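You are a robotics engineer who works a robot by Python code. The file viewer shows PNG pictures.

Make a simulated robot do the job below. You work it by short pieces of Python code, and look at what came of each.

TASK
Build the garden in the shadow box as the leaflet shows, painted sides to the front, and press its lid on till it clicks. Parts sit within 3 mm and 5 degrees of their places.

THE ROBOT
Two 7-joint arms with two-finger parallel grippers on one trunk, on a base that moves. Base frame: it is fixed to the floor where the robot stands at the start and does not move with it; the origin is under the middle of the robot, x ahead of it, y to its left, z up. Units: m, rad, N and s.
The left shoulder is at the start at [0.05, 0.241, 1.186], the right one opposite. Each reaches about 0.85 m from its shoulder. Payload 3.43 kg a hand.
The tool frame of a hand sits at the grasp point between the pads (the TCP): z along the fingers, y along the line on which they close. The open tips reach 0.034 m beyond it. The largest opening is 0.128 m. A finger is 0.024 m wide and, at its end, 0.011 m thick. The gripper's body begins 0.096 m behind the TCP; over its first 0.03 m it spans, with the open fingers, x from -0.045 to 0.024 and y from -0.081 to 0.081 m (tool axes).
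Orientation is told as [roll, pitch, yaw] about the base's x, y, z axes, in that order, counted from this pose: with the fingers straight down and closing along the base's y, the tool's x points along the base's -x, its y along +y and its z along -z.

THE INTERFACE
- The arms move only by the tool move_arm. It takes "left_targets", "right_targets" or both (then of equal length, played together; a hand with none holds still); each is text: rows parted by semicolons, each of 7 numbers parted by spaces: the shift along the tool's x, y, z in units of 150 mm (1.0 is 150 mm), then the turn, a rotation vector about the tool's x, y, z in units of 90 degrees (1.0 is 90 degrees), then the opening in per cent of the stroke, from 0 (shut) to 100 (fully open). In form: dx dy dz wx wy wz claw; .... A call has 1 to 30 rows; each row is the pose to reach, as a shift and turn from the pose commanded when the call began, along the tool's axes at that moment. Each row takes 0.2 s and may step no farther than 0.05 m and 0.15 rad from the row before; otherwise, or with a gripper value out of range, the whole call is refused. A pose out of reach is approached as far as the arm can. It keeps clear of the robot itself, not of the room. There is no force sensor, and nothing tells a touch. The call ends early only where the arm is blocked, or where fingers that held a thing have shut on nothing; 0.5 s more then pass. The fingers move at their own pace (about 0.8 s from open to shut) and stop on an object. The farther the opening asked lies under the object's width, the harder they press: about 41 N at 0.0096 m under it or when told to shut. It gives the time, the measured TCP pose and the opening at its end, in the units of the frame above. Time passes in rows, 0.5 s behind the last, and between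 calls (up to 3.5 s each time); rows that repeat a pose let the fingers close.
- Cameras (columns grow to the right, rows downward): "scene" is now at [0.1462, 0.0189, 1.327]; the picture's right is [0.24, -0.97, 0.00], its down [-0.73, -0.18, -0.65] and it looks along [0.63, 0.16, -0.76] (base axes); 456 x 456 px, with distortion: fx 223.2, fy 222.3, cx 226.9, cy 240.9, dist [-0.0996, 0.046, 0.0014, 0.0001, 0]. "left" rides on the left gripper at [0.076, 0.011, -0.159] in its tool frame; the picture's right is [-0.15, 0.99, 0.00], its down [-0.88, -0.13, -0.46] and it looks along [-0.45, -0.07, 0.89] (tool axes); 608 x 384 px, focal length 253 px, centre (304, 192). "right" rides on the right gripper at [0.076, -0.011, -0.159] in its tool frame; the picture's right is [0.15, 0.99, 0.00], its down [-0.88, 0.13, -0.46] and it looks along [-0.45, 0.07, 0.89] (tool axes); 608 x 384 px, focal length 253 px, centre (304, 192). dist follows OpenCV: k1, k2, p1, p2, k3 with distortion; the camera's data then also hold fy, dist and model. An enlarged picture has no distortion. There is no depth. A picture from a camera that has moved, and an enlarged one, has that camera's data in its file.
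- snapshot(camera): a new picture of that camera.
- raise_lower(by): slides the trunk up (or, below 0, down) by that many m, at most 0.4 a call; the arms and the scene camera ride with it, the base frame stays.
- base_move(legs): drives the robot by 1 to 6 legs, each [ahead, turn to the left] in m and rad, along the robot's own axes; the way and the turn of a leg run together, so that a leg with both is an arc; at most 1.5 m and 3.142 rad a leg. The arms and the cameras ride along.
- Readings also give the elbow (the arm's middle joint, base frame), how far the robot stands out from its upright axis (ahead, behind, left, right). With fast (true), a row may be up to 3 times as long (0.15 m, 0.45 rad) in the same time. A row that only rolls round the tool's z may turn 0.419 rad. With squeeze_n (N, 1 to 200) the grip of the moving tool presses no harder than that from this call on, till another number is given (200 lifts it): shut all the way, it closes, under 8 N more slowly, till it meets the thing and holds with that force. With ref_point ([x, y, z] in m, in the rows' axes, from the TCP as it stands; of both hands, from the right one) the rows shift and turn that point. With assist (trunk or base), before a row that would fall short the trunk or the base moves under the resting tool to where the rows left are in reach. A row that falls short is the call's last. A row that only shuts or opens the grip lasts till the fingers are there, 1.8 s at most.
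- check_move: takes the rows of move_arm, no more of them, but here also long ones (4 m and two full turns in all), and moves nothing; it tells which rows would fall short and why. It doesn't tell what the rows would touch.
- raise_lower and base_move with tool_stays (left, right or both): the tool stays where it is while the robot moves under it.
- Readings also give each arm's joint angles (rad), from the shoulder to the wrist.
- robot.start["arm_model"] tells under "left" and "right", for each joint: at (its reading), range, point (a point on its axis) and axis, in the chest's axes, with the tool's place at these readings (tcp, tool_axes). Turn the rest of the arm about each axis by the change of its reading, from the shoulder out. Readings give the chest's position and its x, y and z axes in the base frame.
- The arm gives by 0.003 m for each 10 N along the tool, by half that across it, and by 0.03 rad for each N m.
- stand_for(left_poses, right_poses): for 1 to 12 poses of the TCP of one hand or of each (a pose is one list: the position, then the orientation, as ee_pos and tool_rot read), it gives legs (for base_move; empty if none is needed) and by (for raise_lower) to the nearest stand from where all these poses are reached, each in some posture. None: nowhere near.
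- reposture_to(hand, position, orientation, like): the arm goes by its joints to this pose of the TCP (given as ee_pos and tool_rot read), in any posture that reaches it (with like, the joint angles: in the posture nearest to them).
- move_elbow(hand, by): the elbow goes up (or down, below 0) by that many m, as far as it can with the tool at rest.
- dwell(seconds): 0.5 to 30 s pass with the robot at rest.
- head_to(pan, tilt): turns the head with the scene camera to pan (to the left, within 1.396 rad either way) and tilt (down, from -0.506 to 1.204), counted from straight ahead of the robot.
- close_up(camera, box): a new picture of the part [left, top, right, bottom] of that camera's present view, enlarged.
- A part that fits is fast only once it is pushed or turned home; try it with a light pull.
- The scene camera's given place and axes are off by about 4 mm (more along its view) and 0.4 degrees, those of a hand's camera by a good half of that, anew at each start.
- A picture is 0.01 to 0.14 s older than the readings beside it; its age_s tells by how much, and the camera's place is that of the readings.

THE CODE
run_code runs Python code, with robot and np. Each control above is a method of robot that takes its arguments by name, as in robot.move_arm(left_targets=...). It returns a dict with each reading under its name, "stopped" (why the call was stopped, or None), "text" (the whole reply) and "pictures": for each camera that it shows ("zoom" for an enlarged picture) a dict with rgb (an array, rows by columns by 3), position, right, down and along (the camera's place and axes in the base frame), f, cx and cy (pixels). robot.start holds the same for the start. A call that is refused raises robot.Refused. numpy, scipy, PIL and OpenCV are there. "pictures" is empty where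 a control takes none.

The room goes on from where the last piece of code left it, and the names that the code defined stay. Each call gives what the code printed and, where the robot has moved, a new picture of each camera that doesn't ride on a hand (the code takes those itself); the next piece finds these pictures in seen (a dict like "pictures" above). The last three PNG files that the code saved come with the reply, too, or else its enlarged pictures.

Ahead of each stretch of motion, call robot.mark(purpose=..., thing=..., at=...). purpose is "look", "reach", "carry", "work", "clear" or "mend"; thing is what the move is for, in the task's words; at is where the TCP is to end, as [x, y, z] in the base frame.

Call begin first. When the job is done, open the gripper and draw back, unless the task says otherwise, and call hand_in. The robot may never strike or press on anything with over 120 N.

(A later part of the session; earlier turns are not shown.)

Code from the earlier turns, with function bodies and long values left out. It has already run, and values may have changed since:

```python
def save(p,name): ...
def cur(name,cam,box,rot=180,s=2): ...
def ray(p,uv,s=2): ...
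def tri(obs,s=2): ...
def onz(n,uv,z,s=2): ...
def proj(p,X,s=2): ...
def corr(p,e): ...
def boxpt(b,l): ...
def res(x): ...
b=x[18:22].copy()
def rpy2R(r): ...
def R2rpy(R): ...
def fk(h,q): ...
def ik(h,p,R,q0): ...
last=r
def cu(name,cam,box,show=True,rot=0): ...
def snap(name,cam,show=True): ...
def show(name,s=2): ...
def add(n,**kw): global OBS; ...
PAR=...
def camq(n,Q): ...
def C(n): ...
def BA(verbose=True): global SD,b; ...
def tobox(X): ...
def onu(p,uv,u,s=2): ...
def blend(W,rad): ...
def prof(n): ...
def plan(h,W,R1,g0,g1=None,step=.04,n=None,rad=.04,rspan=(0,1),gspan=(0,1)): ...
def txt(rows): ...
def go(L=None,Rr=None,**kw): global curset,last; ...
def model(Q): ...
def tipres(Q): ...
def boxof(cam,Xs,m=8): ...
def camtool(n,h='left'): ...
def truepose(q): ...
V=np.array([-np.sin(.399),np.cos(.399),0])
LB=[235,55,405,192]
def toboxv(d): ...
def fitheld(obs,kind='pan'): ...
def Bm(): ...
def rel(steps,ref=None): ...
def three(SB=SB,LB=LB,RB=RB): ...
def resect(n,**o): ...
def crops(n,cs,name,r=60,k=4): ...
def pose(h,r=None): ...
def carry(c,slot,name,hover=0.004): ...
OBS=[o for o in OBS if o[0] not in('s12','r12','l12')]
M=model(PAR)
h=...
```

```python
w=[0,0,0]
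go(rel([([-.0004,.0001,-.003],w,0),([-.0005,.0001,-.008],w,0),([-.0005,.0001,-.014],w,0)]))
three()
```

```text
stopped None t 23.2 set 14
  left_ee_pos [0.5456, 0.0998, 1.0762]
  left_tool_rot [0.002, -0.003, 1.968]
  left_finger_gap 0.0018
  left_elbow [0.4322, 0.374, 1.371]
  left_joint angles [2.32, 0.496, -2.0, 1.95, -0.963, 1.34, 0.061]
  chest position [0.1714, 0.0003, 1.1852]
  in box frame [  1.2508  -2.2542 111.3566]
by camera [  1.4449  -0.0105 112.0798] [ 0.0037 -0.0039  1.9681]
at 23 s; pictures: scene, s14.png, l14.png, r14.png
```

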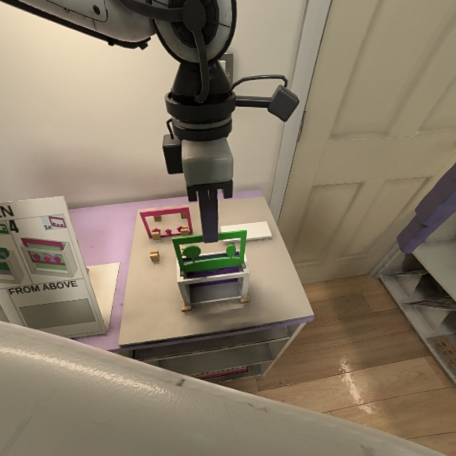

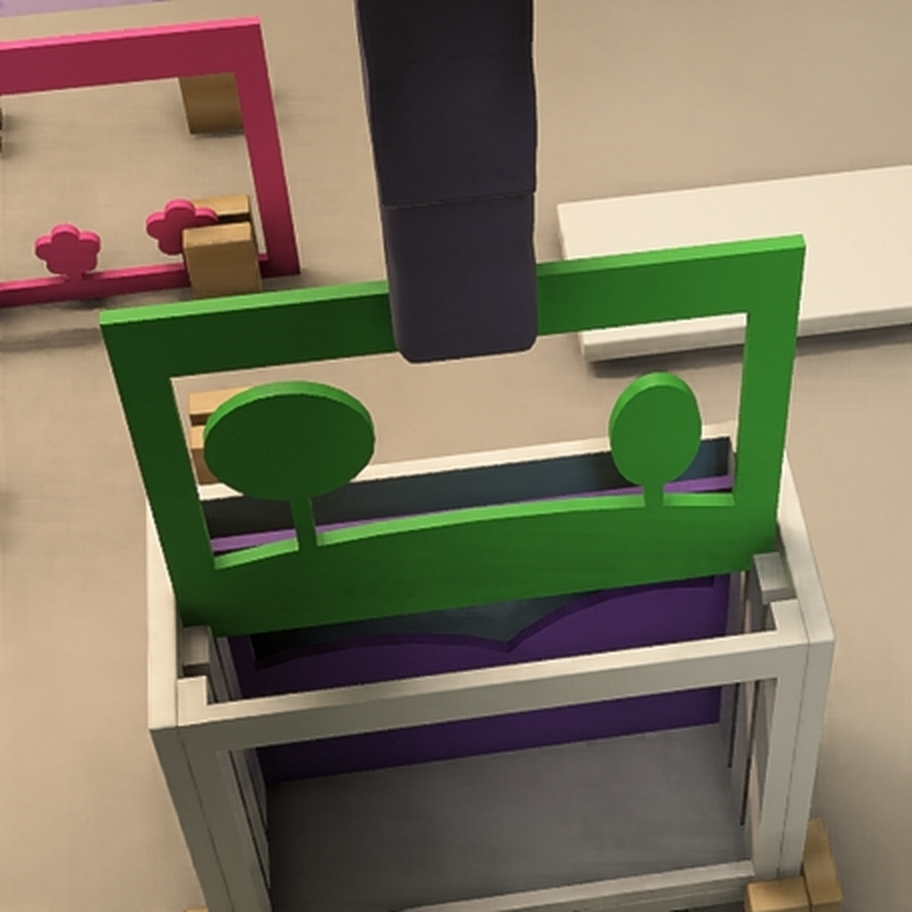

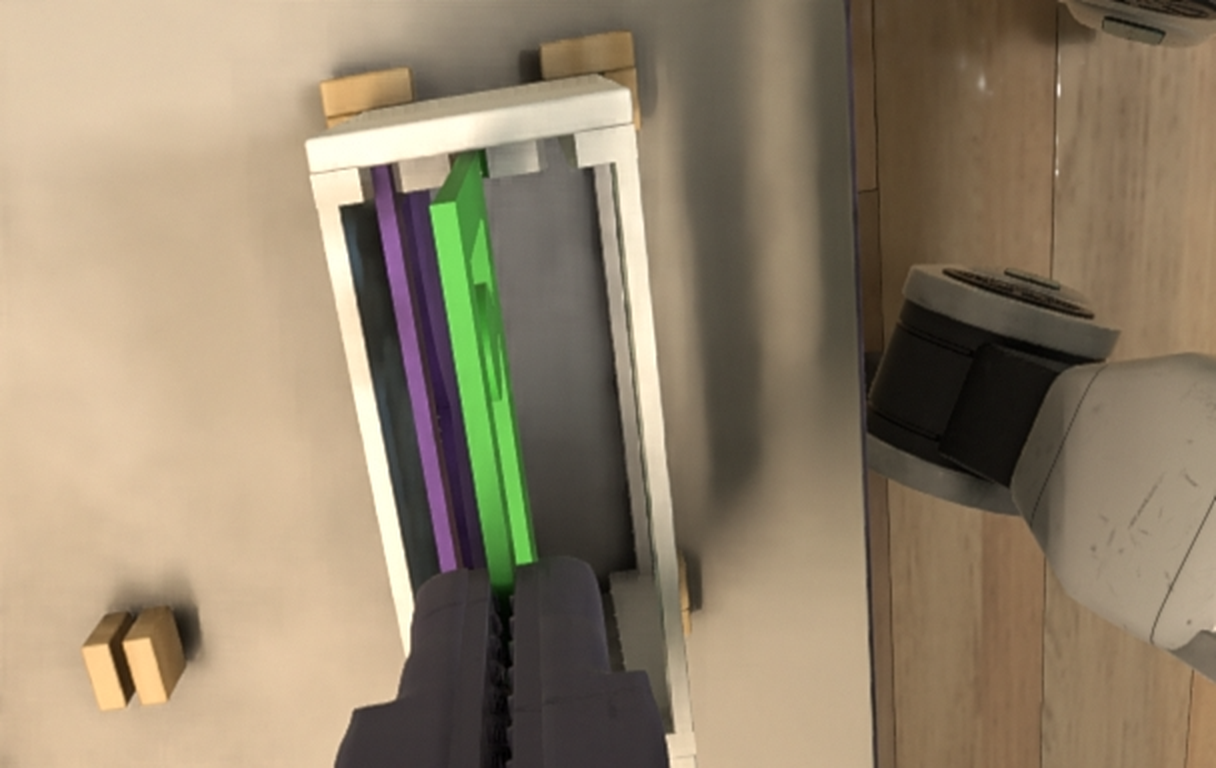

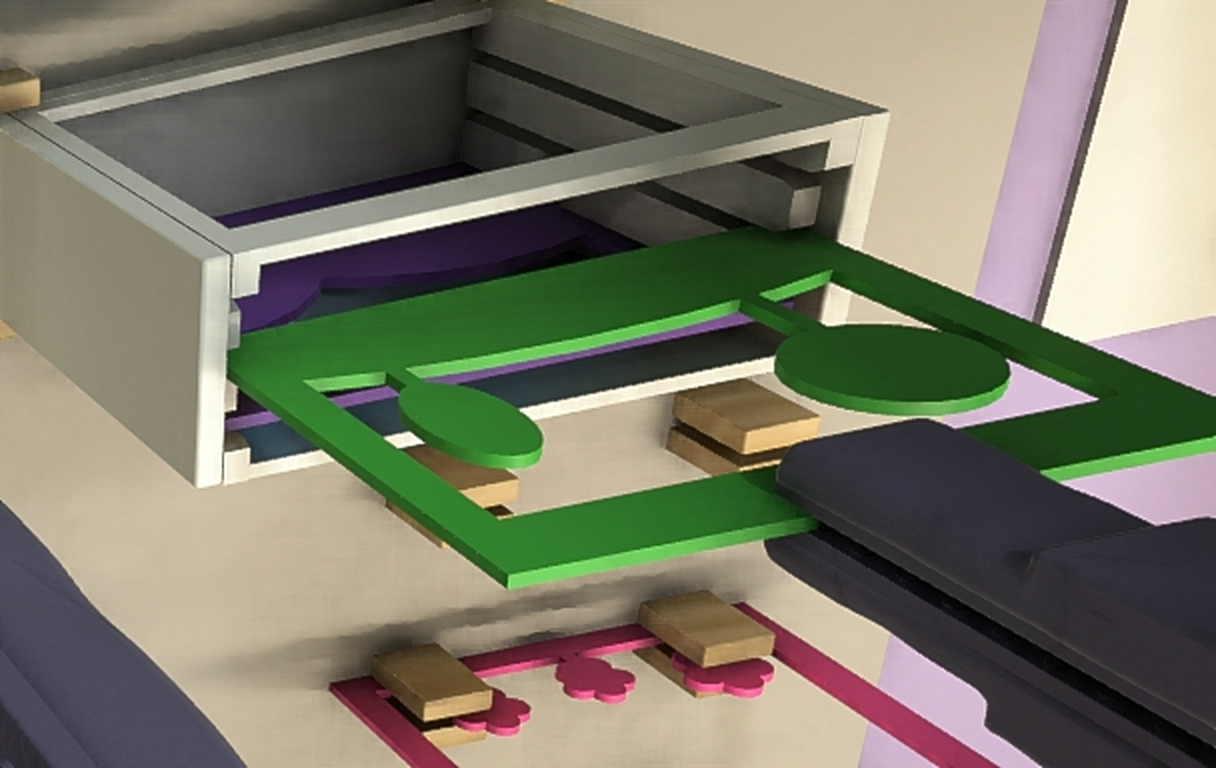

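```python
w=np.array([-0.001,-0.001,0.0]);d=np.array([0,0.0001,-.081])
go(rel([(d*f,w*f,0) for f in prof(7)],(0.001,0,-.013)))
if last['stopped'] is None and abs(tobox(last['left_ee_pos'])[2]-.0305)<.002:
    robot.mark(purpose='clear',thing='green trees panel',at=[float(v) for v in pose('left')[0]])
    go(rel([([0,0,0],[0,0,0],12)]))
three(SB=[170,225,258,313])
```

```text
stopped None t 24.9 set 15
  left_ee_pos [0.5447, 0.0998, 0.9952]
  left_tool_rot [-0.005, -0.004, 1.966]
  left_finger_gap 0.0018
  left_elbow [0.4598, 0.362, 1.3468]
  left_joint angles [2.204, 0.459, -2.11, 2.033, -1.136, 1.155, 0.15]
  chest position [0.1724, -0.0003, 1.1859]
  in box frame [ 0.4213 -1.9051 30.3566]
stopped None t 25.6 set 16
  left_ee_pos [0.5451, 0.0997, 0.9952]
  left_tool_rot [-0.005, -0.004, 1.966]
  left_finger_gap 0.0151
  left_elbow [0.4598, 0.362, 1.3468]
  left_joint angles [2.203, 0.459, -2.11, 2.032, -1.136, 1.157, 0.148]
  chest position [0.1723, -0.0003, 1.1859]
  in box frame [ 0.7512 -2.1524 30.3566]
by camera [ 0.7069 -1.4076 30.3888] [-0.0059 -0.0025  1.966 ]
at 26 s; pictures: scene, s16.png, l16.png, r16.png
```

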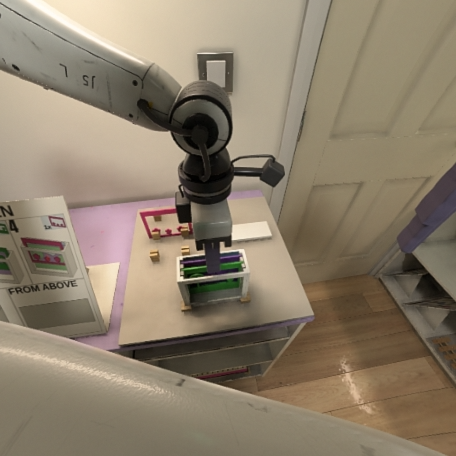

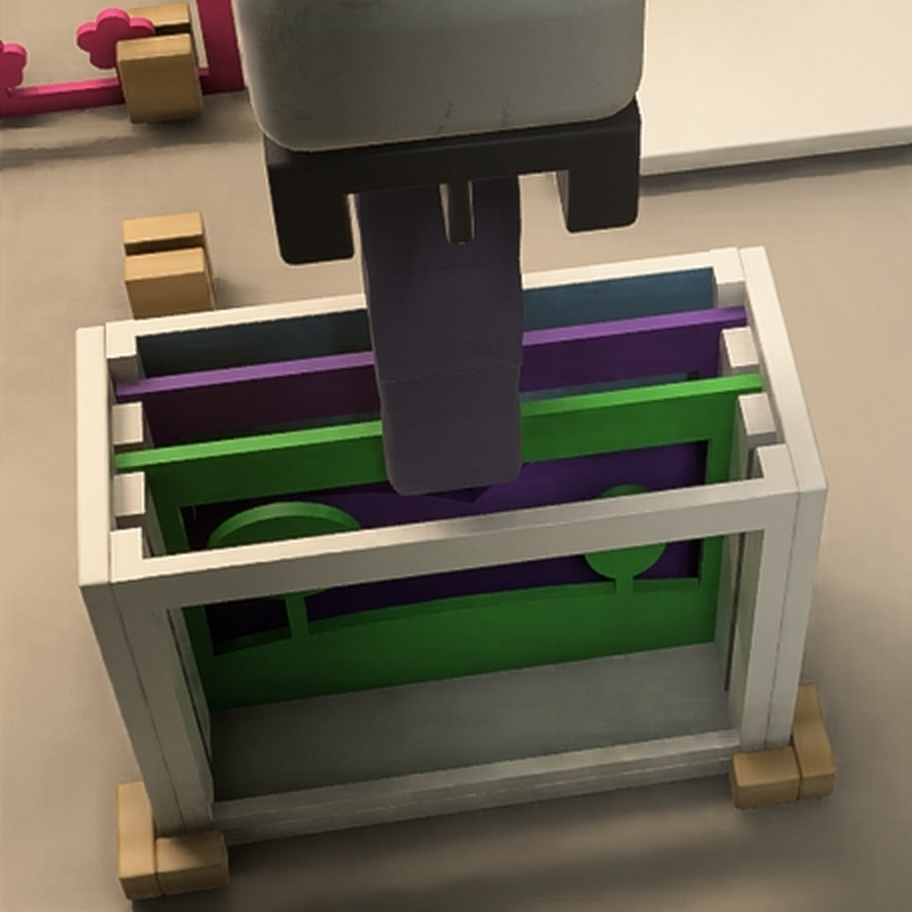

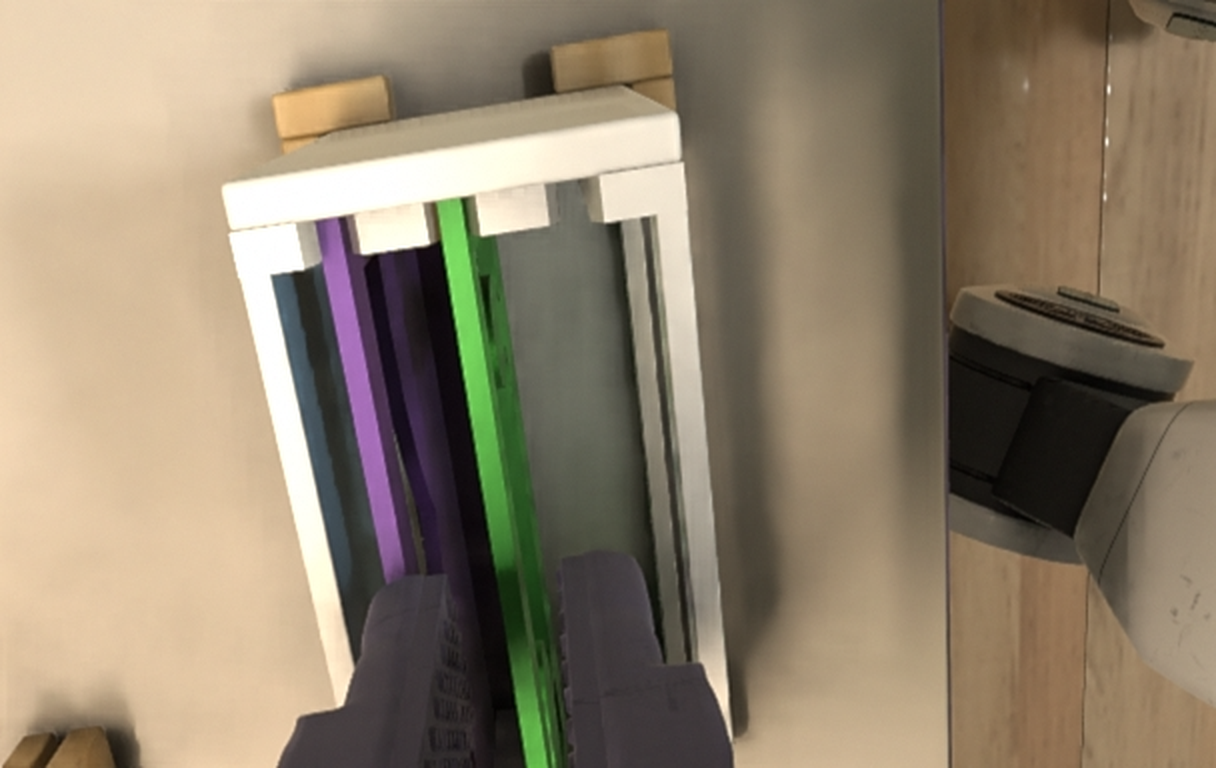

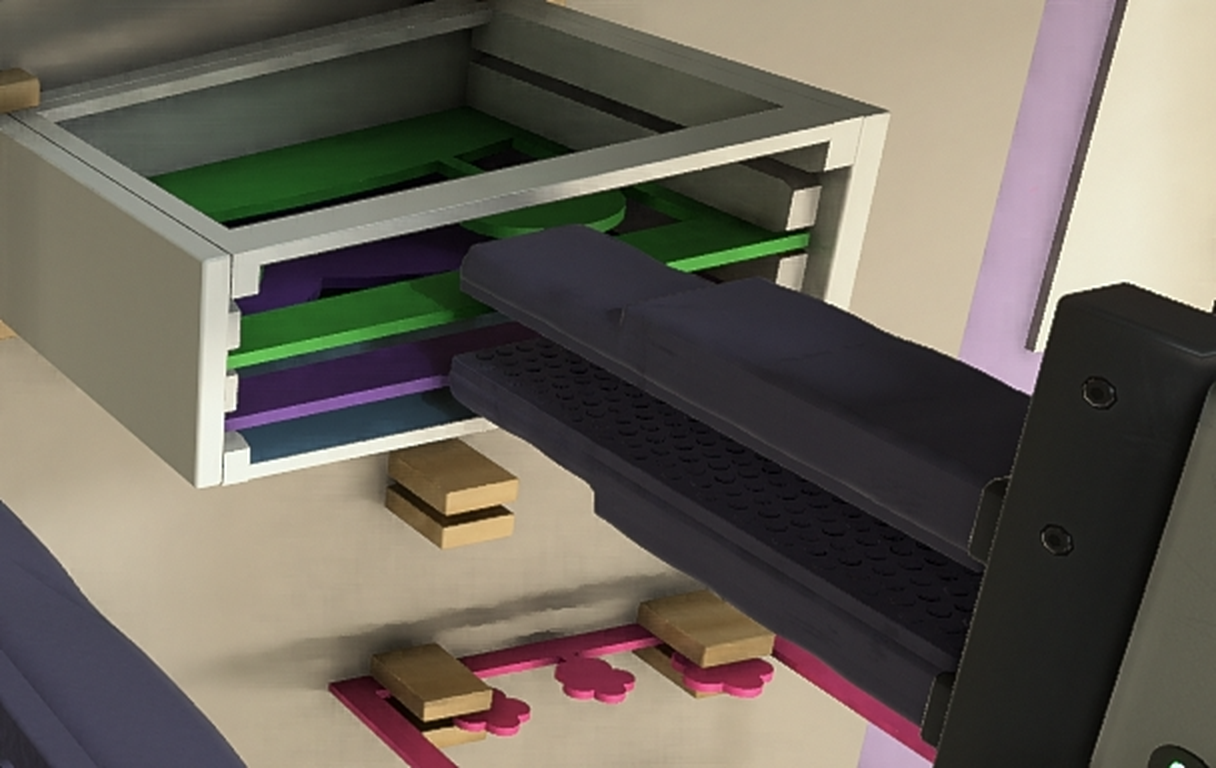

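```python
p=pose('left')[0]
tgt=boxpt(PAR['p'],(0.0014,0,0.026))
L=plan('left',[p+[0,0,.04],tgt+[0,0,.05],tgt],rpy2R([-0.002,0,0.396+np.pi/2]),12,18,step=.03,rad=.025,rspan=(.15,.8),gspan=(.25,.5))
robot.mark(purpose='reach',thing='pink flowers panel',at=[float(v) for v in tgt])
go(L);print(tobox(tgt)*1000,tobox(pose('left')[0])*1000,R2rpy(pose('left')[1]))
cu('l17','left',[215,70,415,240]);cu('s17','scene',[128,180,206,258]);
```

```text
stopped None t 28.5 set 17
  left_ee_pos [0.6845, 0.2698, 0.9762]
  left_tool_rot [0.002, 0.003, 1.966]
  left_finger_gap 0.023
  left_elbow [0.4468, 0.4343, 1.2785]
  left_joint angles [2.014, 0.735, -2.149, 1.543, -1.227, 1.325, -0.506]
  chest position [0.1726, -0.0001, 1.1862]
  in box frame [195.2085 100.574   11.3566]
[194.9568 100.0114  11.9263] [196.0629 100.6276  11.1334] [0.0023 0.002  1.9648]
at 28 s; pictures: scene, l17.png, s17.png
```

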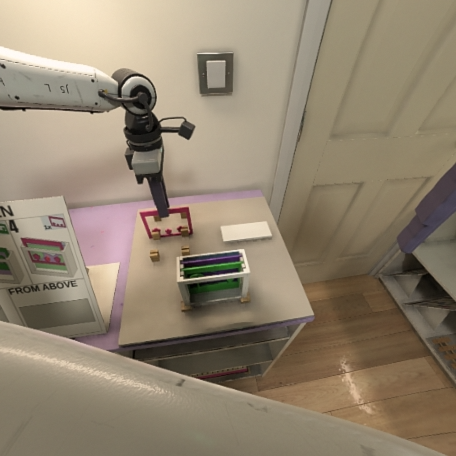

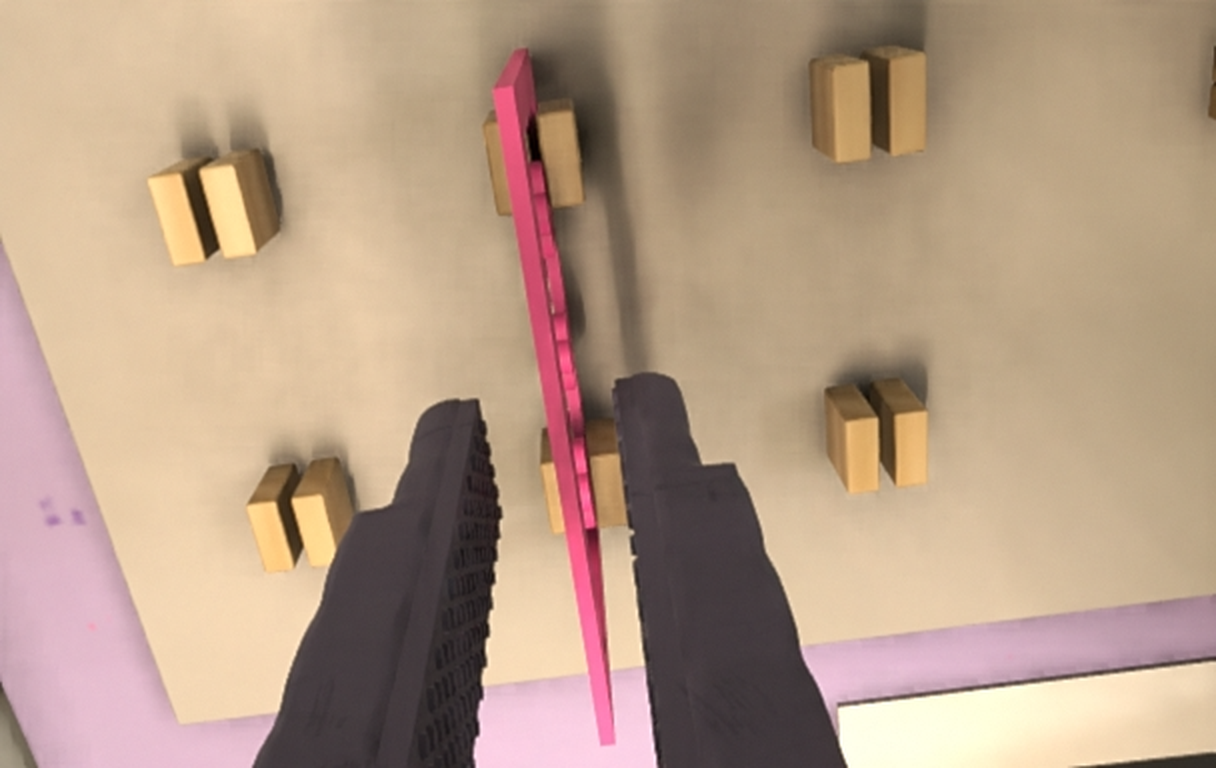

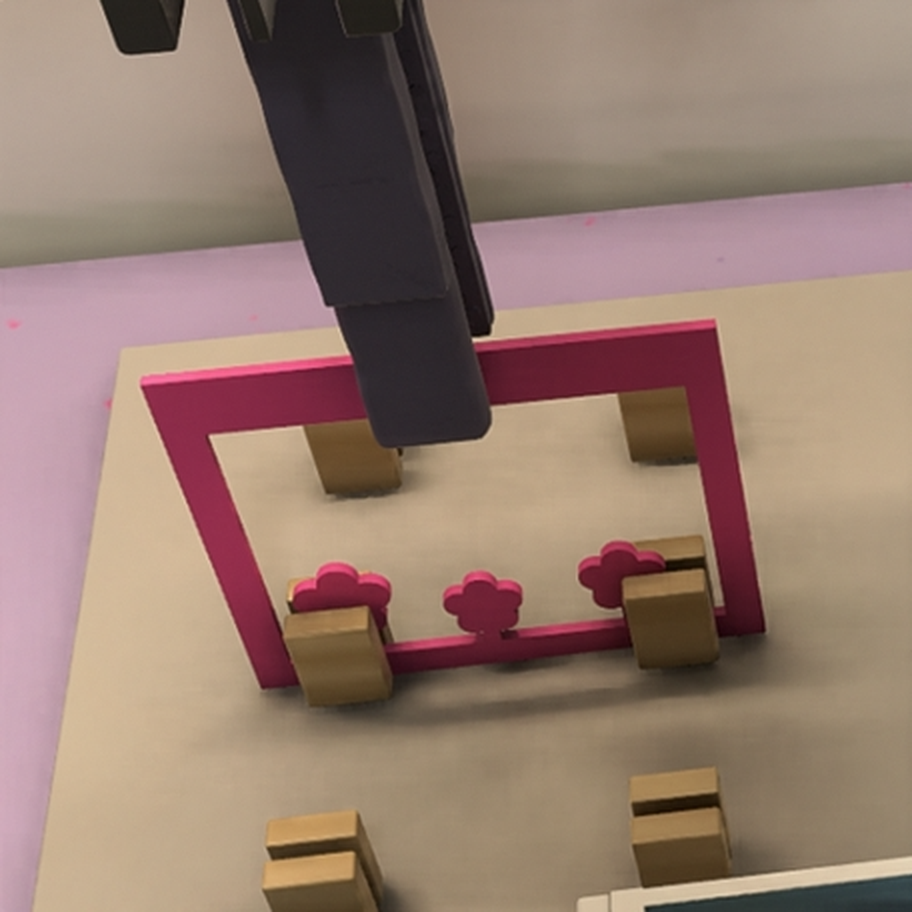

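```python
go(rel([([-.0008,0,.0005],[0,0,0.002],0)]),squeeze_n=25)
if 0.001<last['left_finger_gap']<0.004:
    carry('p',-0.01485,'pink flowers panel');three()
```

```text
stopped None t 29.4 set 18
  left_ee_pos [0.6834, 0.2691, 0.9778]
  left_tool_rot [0.0, 0.003, 1.966]
  left_finger_gap 0.0058
  left_elbow [0.4444, 0.4401, 1.2786]
  left_joint angles [2.016, 0.735, -2.149, 1.546, -1.225, 1.325, -0.503]
  chest position [0.1723, -0.0003, 1.1862]
  in box frame [193.9231 100.3554  12.9566]
at 29 s; pictures: scene
```

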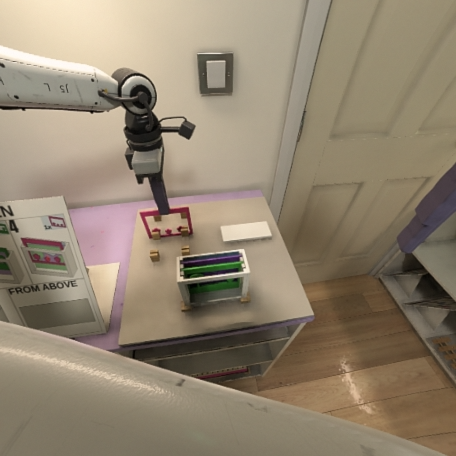

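```python
r=robot.snapshot(camera='left');print(r['text'],[k for k in r])
cu('l18','left',[215,70,415,235]);cu('s18','scene',[128,180,206,258]);
```

```text
taken ['stopped', 'text', 'taken', 'pictures']
at 29 s; pictures: l18.png, s18.png
```

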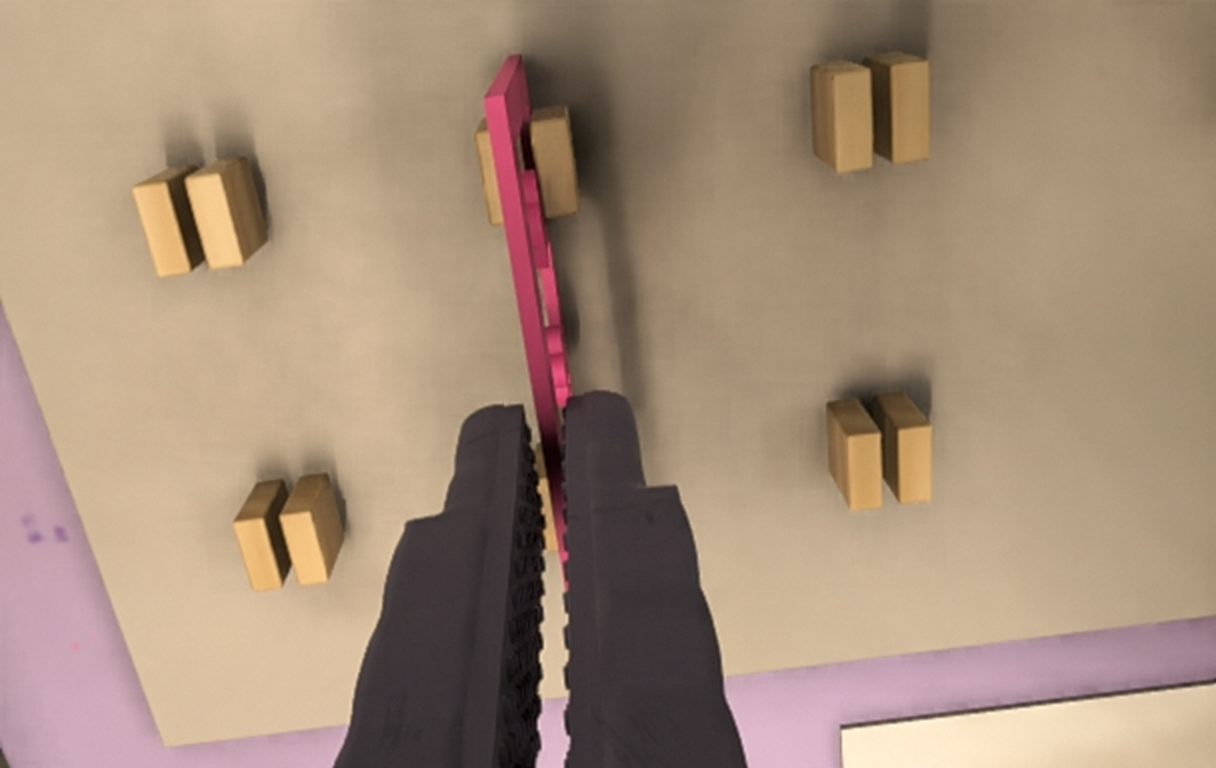

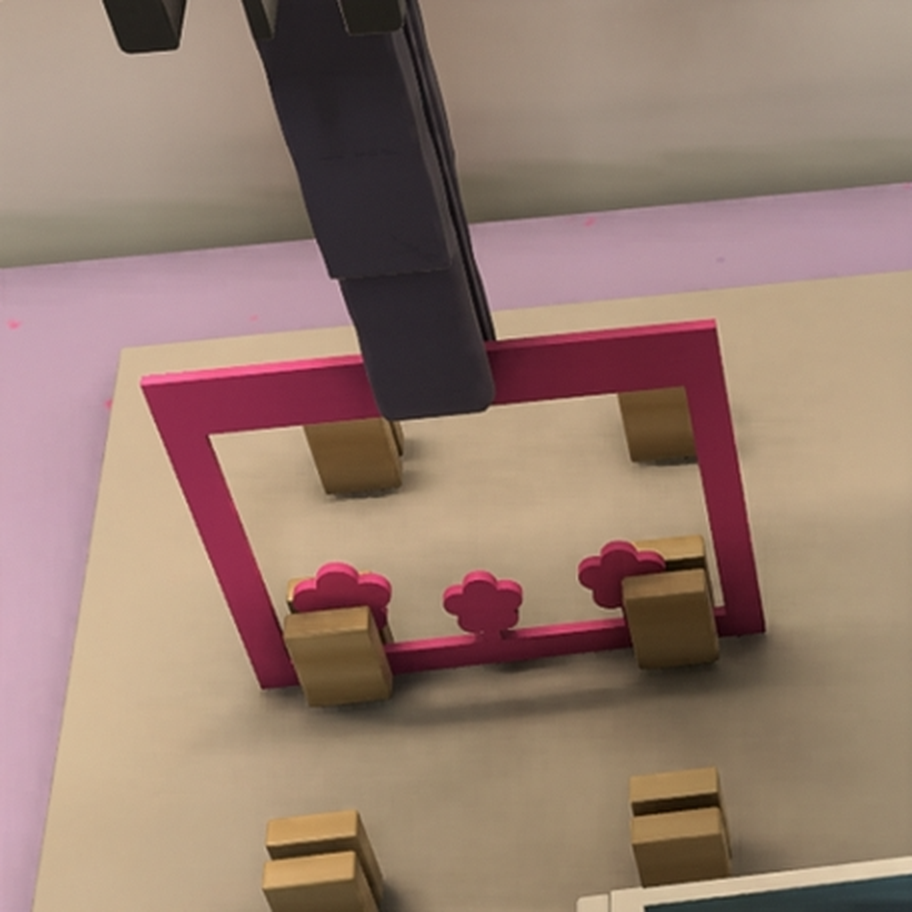

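```python
go(rel([([0,0,0],[0,0,0],0)]))
if 0.001<last['left_finger_gap']<0.004:
    cu('l19','left',LB,False)
    PAR['p'][:2]+=V[:2]*0.0008
    carry('p',-0.01485,'pink flowers panel');three()
```

```text
stopped None t 29.7 set 19
  left_ee_pos [0.6834, 0.2691, 0.9778]
  left_tool_rot [0.0, 0.003, 1.966]
  left_finger_gap 0.0019
  left_elbow [0.4444, 0.4401, 1.2786]
  left_joint angles [2.016, 0.735, -2.149, 1.546, -1.225, 1.325, -0.503]
  chest position [0.1723, -0.0003, 1.1862]
  in box frame [193.9231 100.3554  12.9566]
stopped None t 32.8 set 20
  left_ee_pos [0.5313, 0.095, 1.094]
  left_tool_rot [0.002, 0.002, 1.975]
  left_finger_gap 0.0019
  left_elbow [0.4269, 0.3757, 1.3739]
  left_joint angles [2.339, 0.504, -1.944, 1.969, -0.937, 1.379, 0.106]
  chest position [0.1723, -0.0002, 1.1864]
  in box frame [-13.7915  -1.1328 129.1566]
[-0.0006  0.      0.1273] [-14.7223  -0.4379 131.3018] [0.001  0.0014 1.9701]
by camera [-14.2153   0.7372 129.775 ] [0.0035 0.0001 1.9735]
at 33 s; pictures: scene, s20.png, l20.png, r20.png
```

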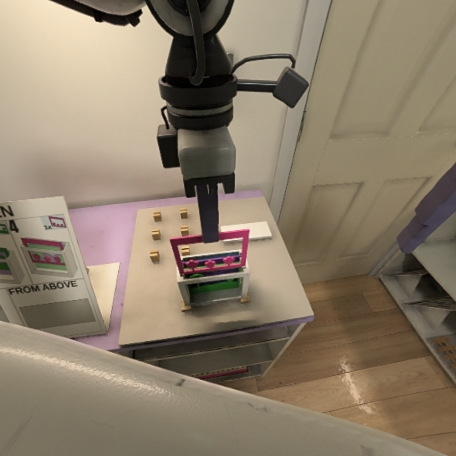

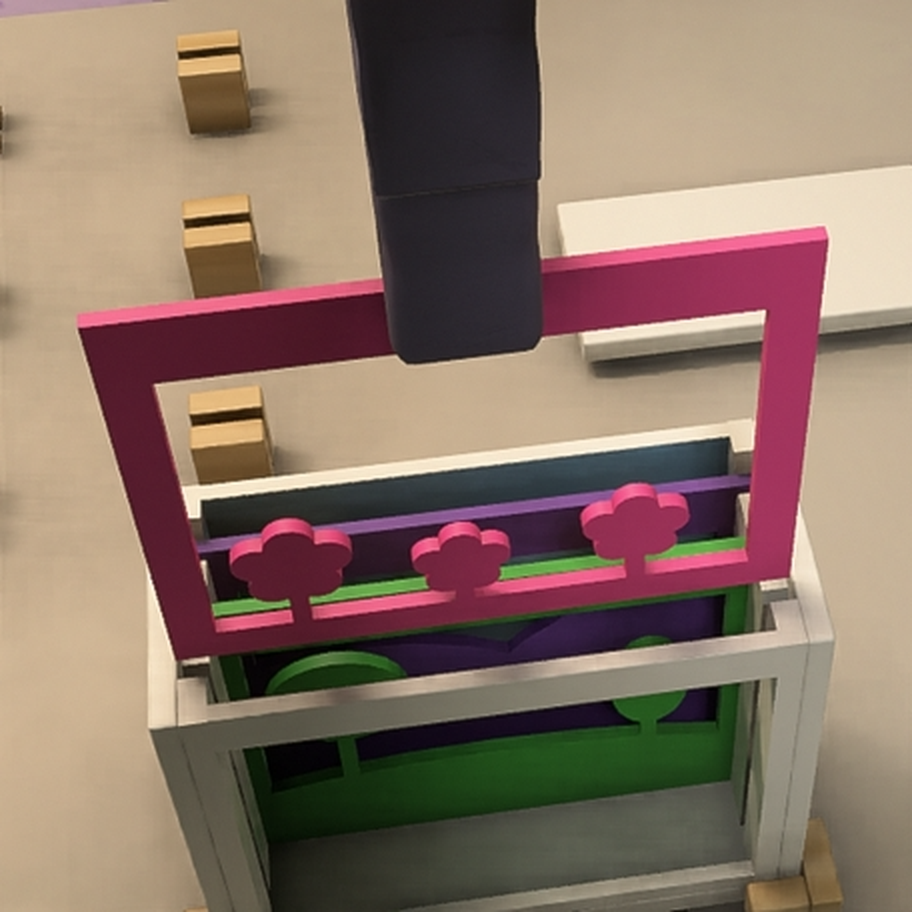

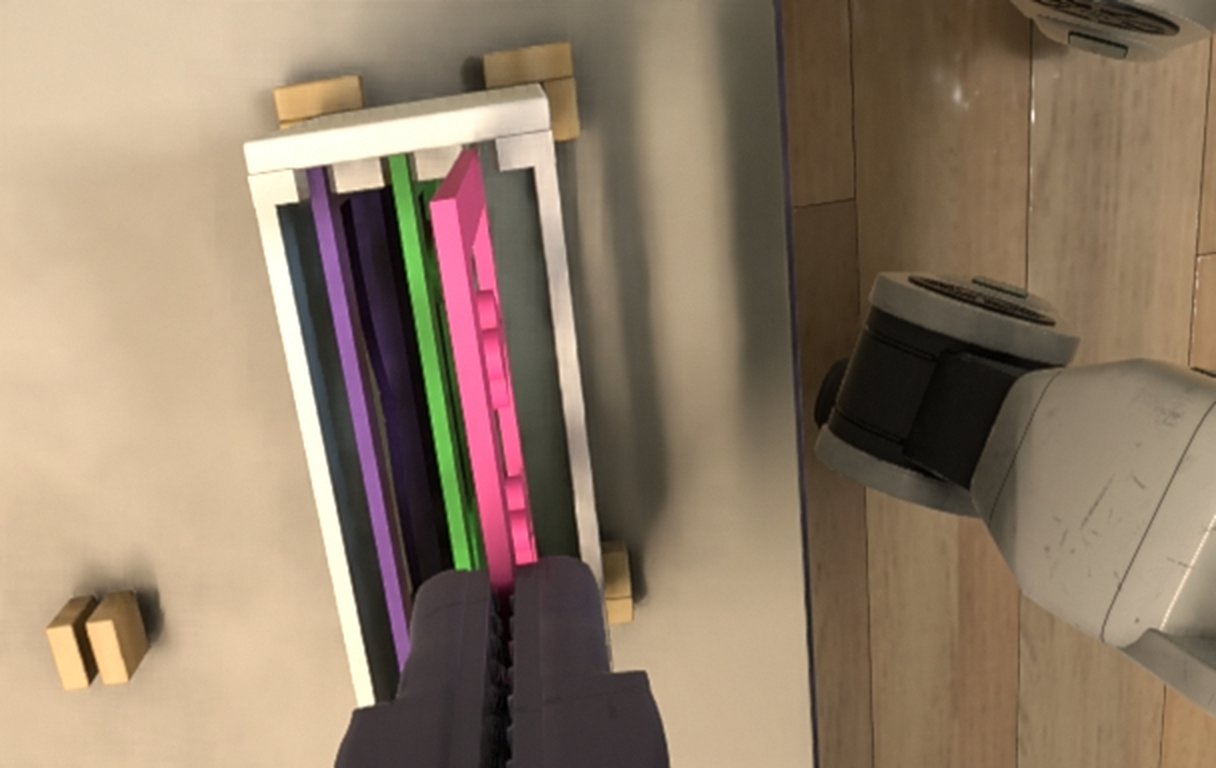

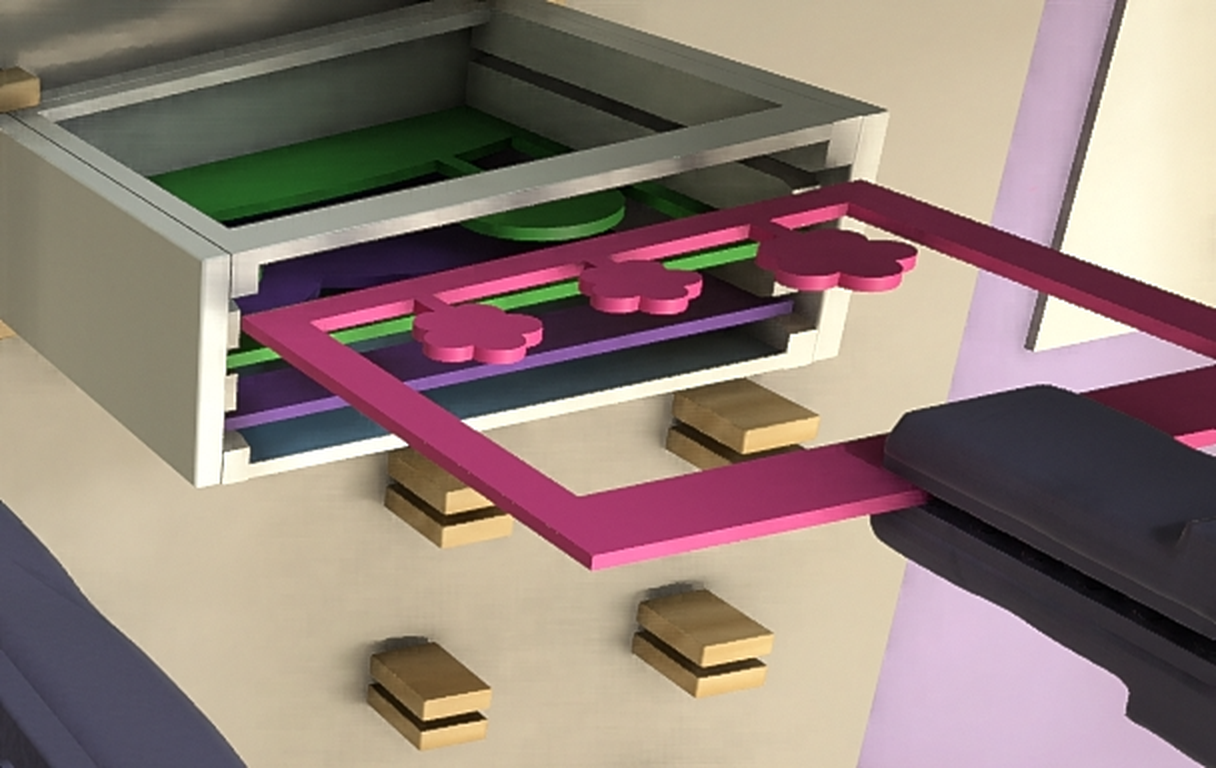

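```python
resect('s20',FL=(149,729),FR=(835,640),iFL=(207,705),iFR=(776,631),winTR=(777,677),winBR=(753,872),iBL=(200,502),iBR=(728,437))
resect('r20',FL=(888,110),FR=(202,260),BR=(195,488),BL=(835,357),iFL=(827,140),iFR=(259,265),winBL=(490,8),winBR=(37,111))
resect('l20',FR=(548,95),BR=(244,145),iFR=(534,166),iBR=(275,206))
h=fitheld({'s20':dict(TL=(77,329),TR=(829,240),BL=(176,660),BR=(790,577)),'l20':dict(TR=(455,198),BR=(478,149)),'r20':dict(BL=(861,179),BR=(245,315),TR=(592,556))})
cu('l20z','left',[242,50,343,114]);cu('s20z','scene',[174,232,250,308],False)
crops('s20z',[proj(C('s20z'),boxpt(b,(-.015,v,0))) for v in (.062,-.062)],'c.png')
```

```text
s20 [-0.2 -0.6 -0.1 -1.7  0.2 -1.1] 1.8
r20 [-0.1 -0.  -0.1 -0.8  1.2 -1.4] 1.8
l20 [-0.9 -0.8  0.8  0.7 -1.6  0.8] 1.9
ref (mm) [-13.98   0.48   3.5 ] rot u,v,z [-0.0007  0.0023  0.0075] top [-13.75   0.55 103.11] res [-0.  -0.5  0.1 -0.6 -1.5  0.8 -0.5  0.   0.6  1.1  0.8 -1.2  0.8  0.4
 -2.6  1.7 -0.5 -0.4]
at 33 s; pictures: l20z.png, c.png
```

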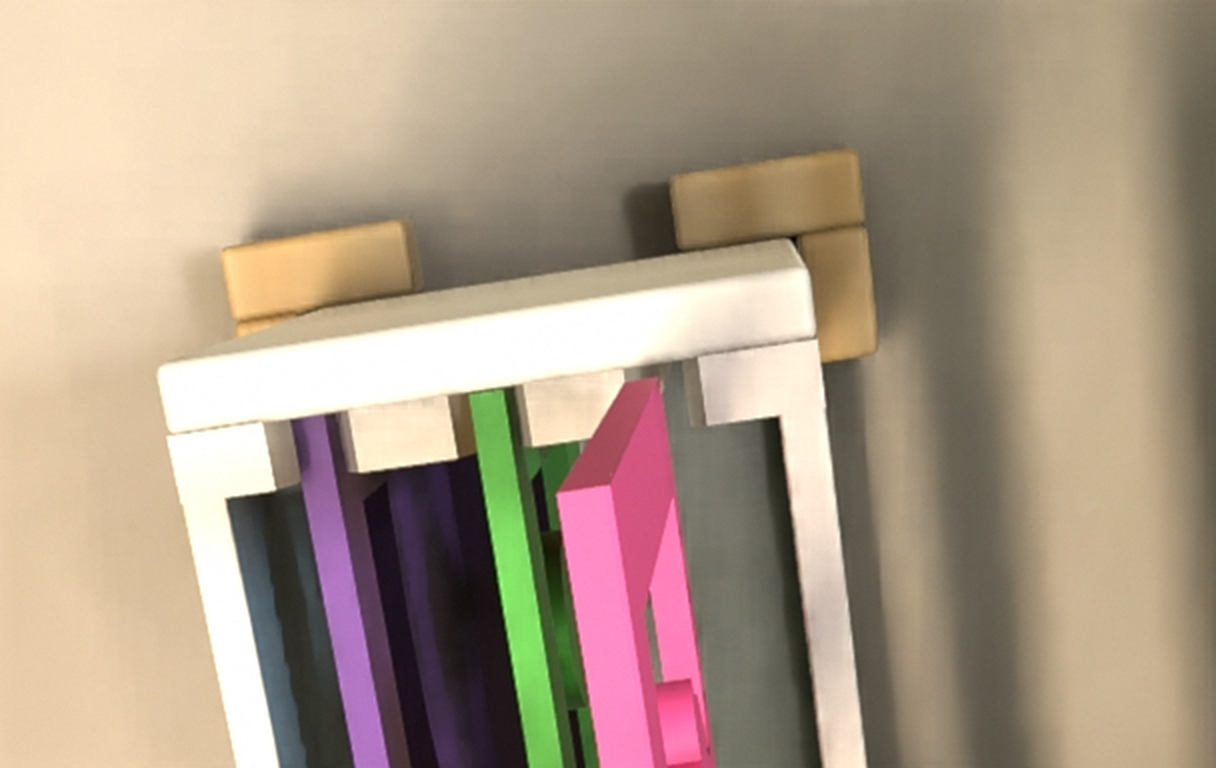

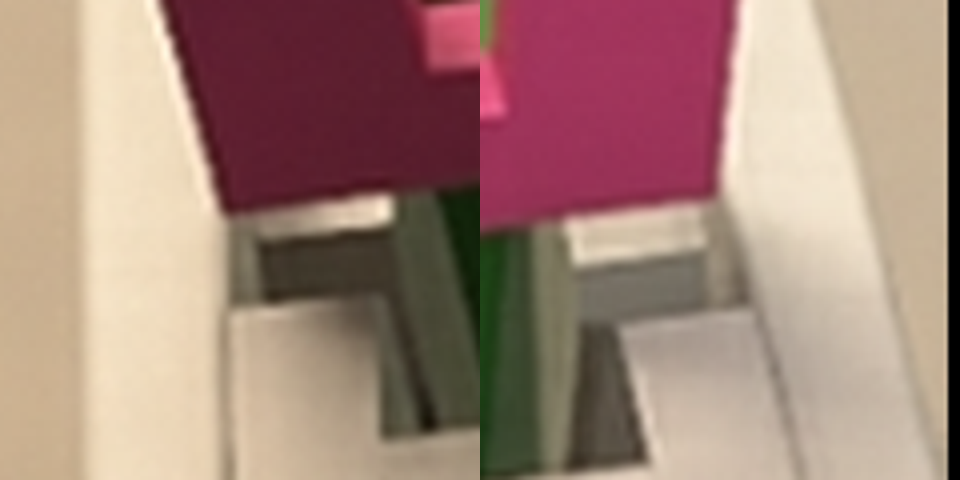

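```python
robot.mark(purpose='carry',thing='pink flowers panel',at=[float(v) for v in boxpt(b,(-0.01485,0,0.036))])
go(rel([([-.0009,-.00045,-.003],[0,0,-.005],0)],h[:3]))
three()
```

```text
stopped None t 33.3 set 21
  left_ee_pos [0.5291, 0.0948, 1.0921]
  left_tool_rot [0.002, 0.003, 1.966]
  left_finger_gap 0.0019
  left_elbow [0.4284, 0.3744, 1.3753]
  left_joint angles [2.335, 0.504, -1.944, 1.974, -0.942, 1.374, 0.103]
  chest position [0.1723, -0.0003, 1.1864]
  in box frame [-15.8969  -0.4639 127.2566]
by camera [-14.5009   0.1225 127.4399] [0.0026 0.0007 1.9653]
at 33 s; pictures: scene, s21.png, l21.png, r21.png
```

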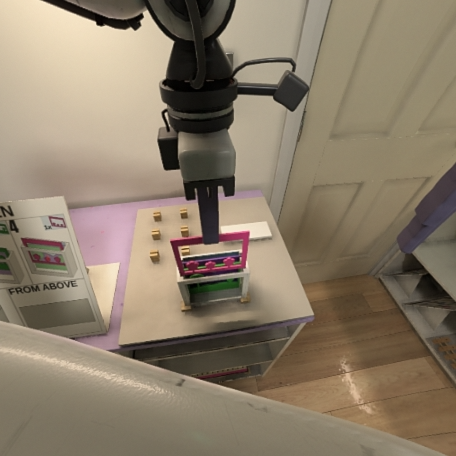

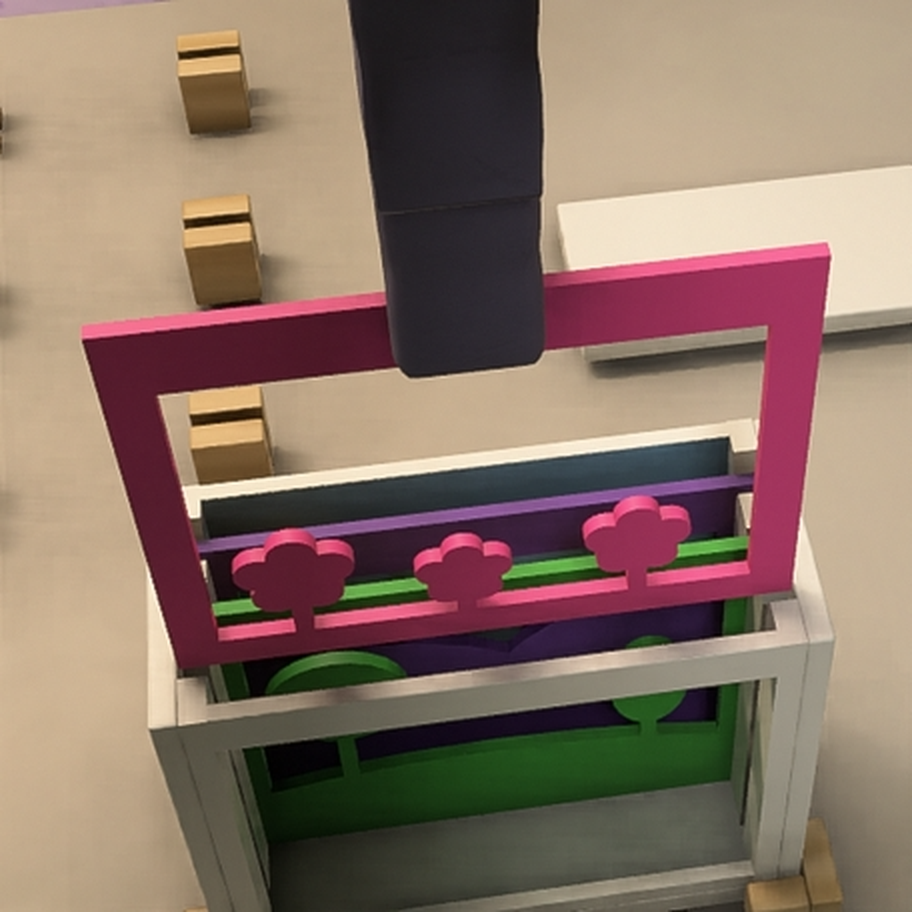

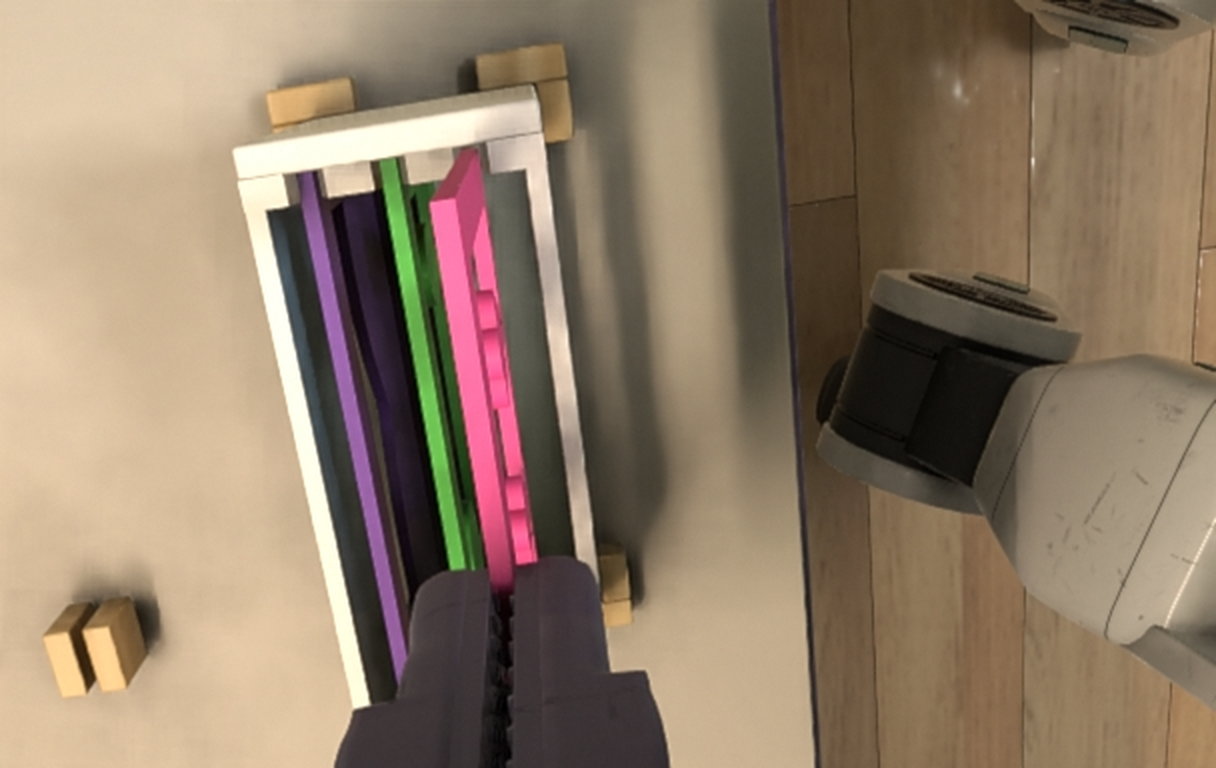

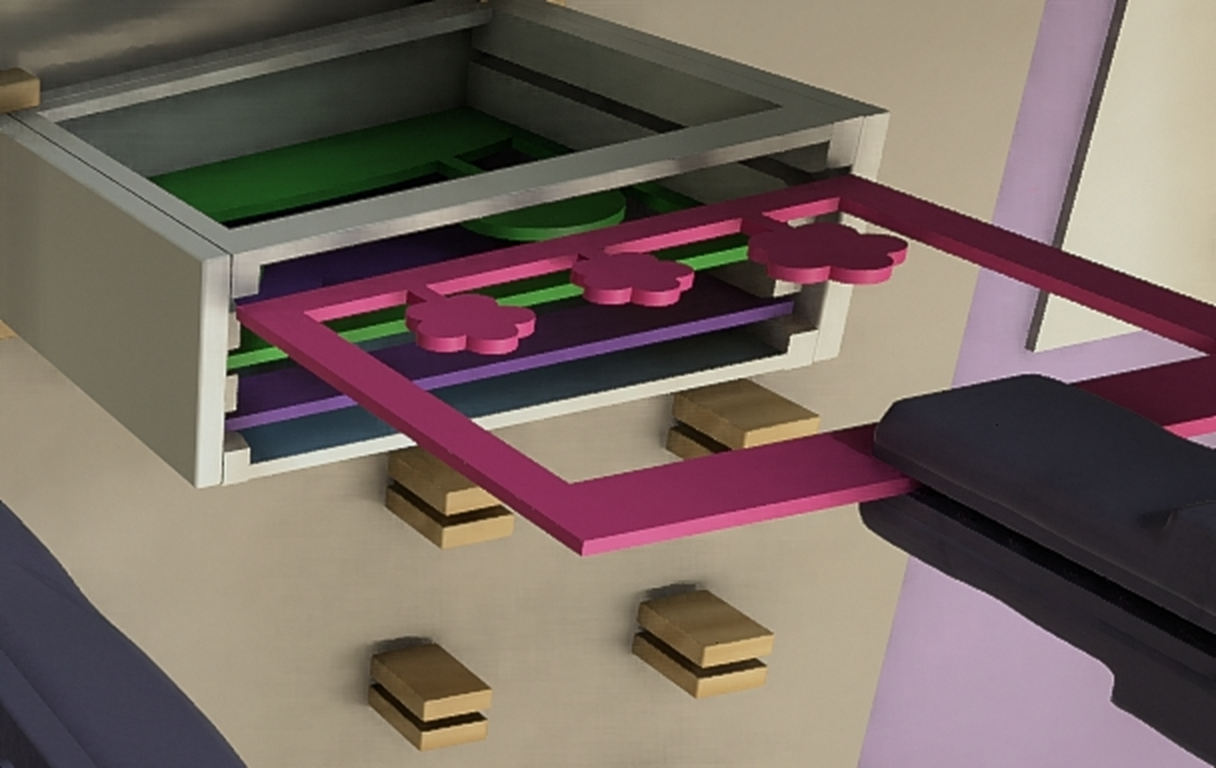

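```python
resect('s21',FL=(149,729),FR=(835,640),iFL=(207,705),iFR=(776,631),winTR=(777,677),winBR=(753,872),iBL=(200,502),iBR=(728,437))
resect('r21',FL=(889,110),FR=(203,260),BR=(196,488),BL=(836,357),iFL=(828,140),iFR=(260,265),winBL=(491,8),winBR=(38,111))
resect('l21',FR=(539,97),BR=(233,150),iFR=(526,169),iBR=(266,211))
h=fitheld({'s21':dict(TL=(81,340),TR=(832,256),BL=(179,670),BR=(793,590)),'l21':dict(TR=(455,198),BR=(478,149)),'r21':dict(BL=(851,172),BR=(238,306),TR=(583,542))})
if abs(h[1])<.0003 and abs(h[0]+.01485)<.0009:
    w=[0,0,0];du=-.01485-h[0]
    go(rel([([du,0,-.003],w,0),([du,0,-.008],w,0),([du,0,-.014],w,0)]))
    three()
```

```text
s21 [-0.3 -0.6 -0.1 -1.7  0.1 -1.1] 1.8
r21 [-0.2  0.1 -0.4 -1.   1.1 -1.4] 1.8
l21 [-0.2 -0.6  1.   0.3 -0.6  1.1] 1.9
ref (mm) [-15.18   0.15   1.25] rot u,v,z [-0.0016  0.0033  0.0001] top [-14.85   0.31 100.86] res [ 0.1  0.7 -0.7 -1.  -1.   0.  -1.  -0.4  0.   0.5  0.9 -2.2  1.1  0.9
 -1.6  0.2 -0.5 -0.7]
stopped None t 34.2 set 22
  left_ee_pos [0.5315, 0.0949, 1.0776]
  left_tool_rot [0.002, 0.003, 1.966]
  left_finger_gap 0.0019
  left_elbow [0.435, 0.376, 1.3686]
  left_joint angles [2.311, 0.503, -1.96, 1.995, -0.972, 1.344, 0.117]
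  chest position [0.1724, -0.0003, 1.1864]
  in box frame [-13.646   -1.3025 112.7566]
by camera [-15.2964  -1.3724 112.6594] [0.0037 0.0016 1.9647]
at 34 s; pictures: scene, s22.png, l22.png, r22.png
```

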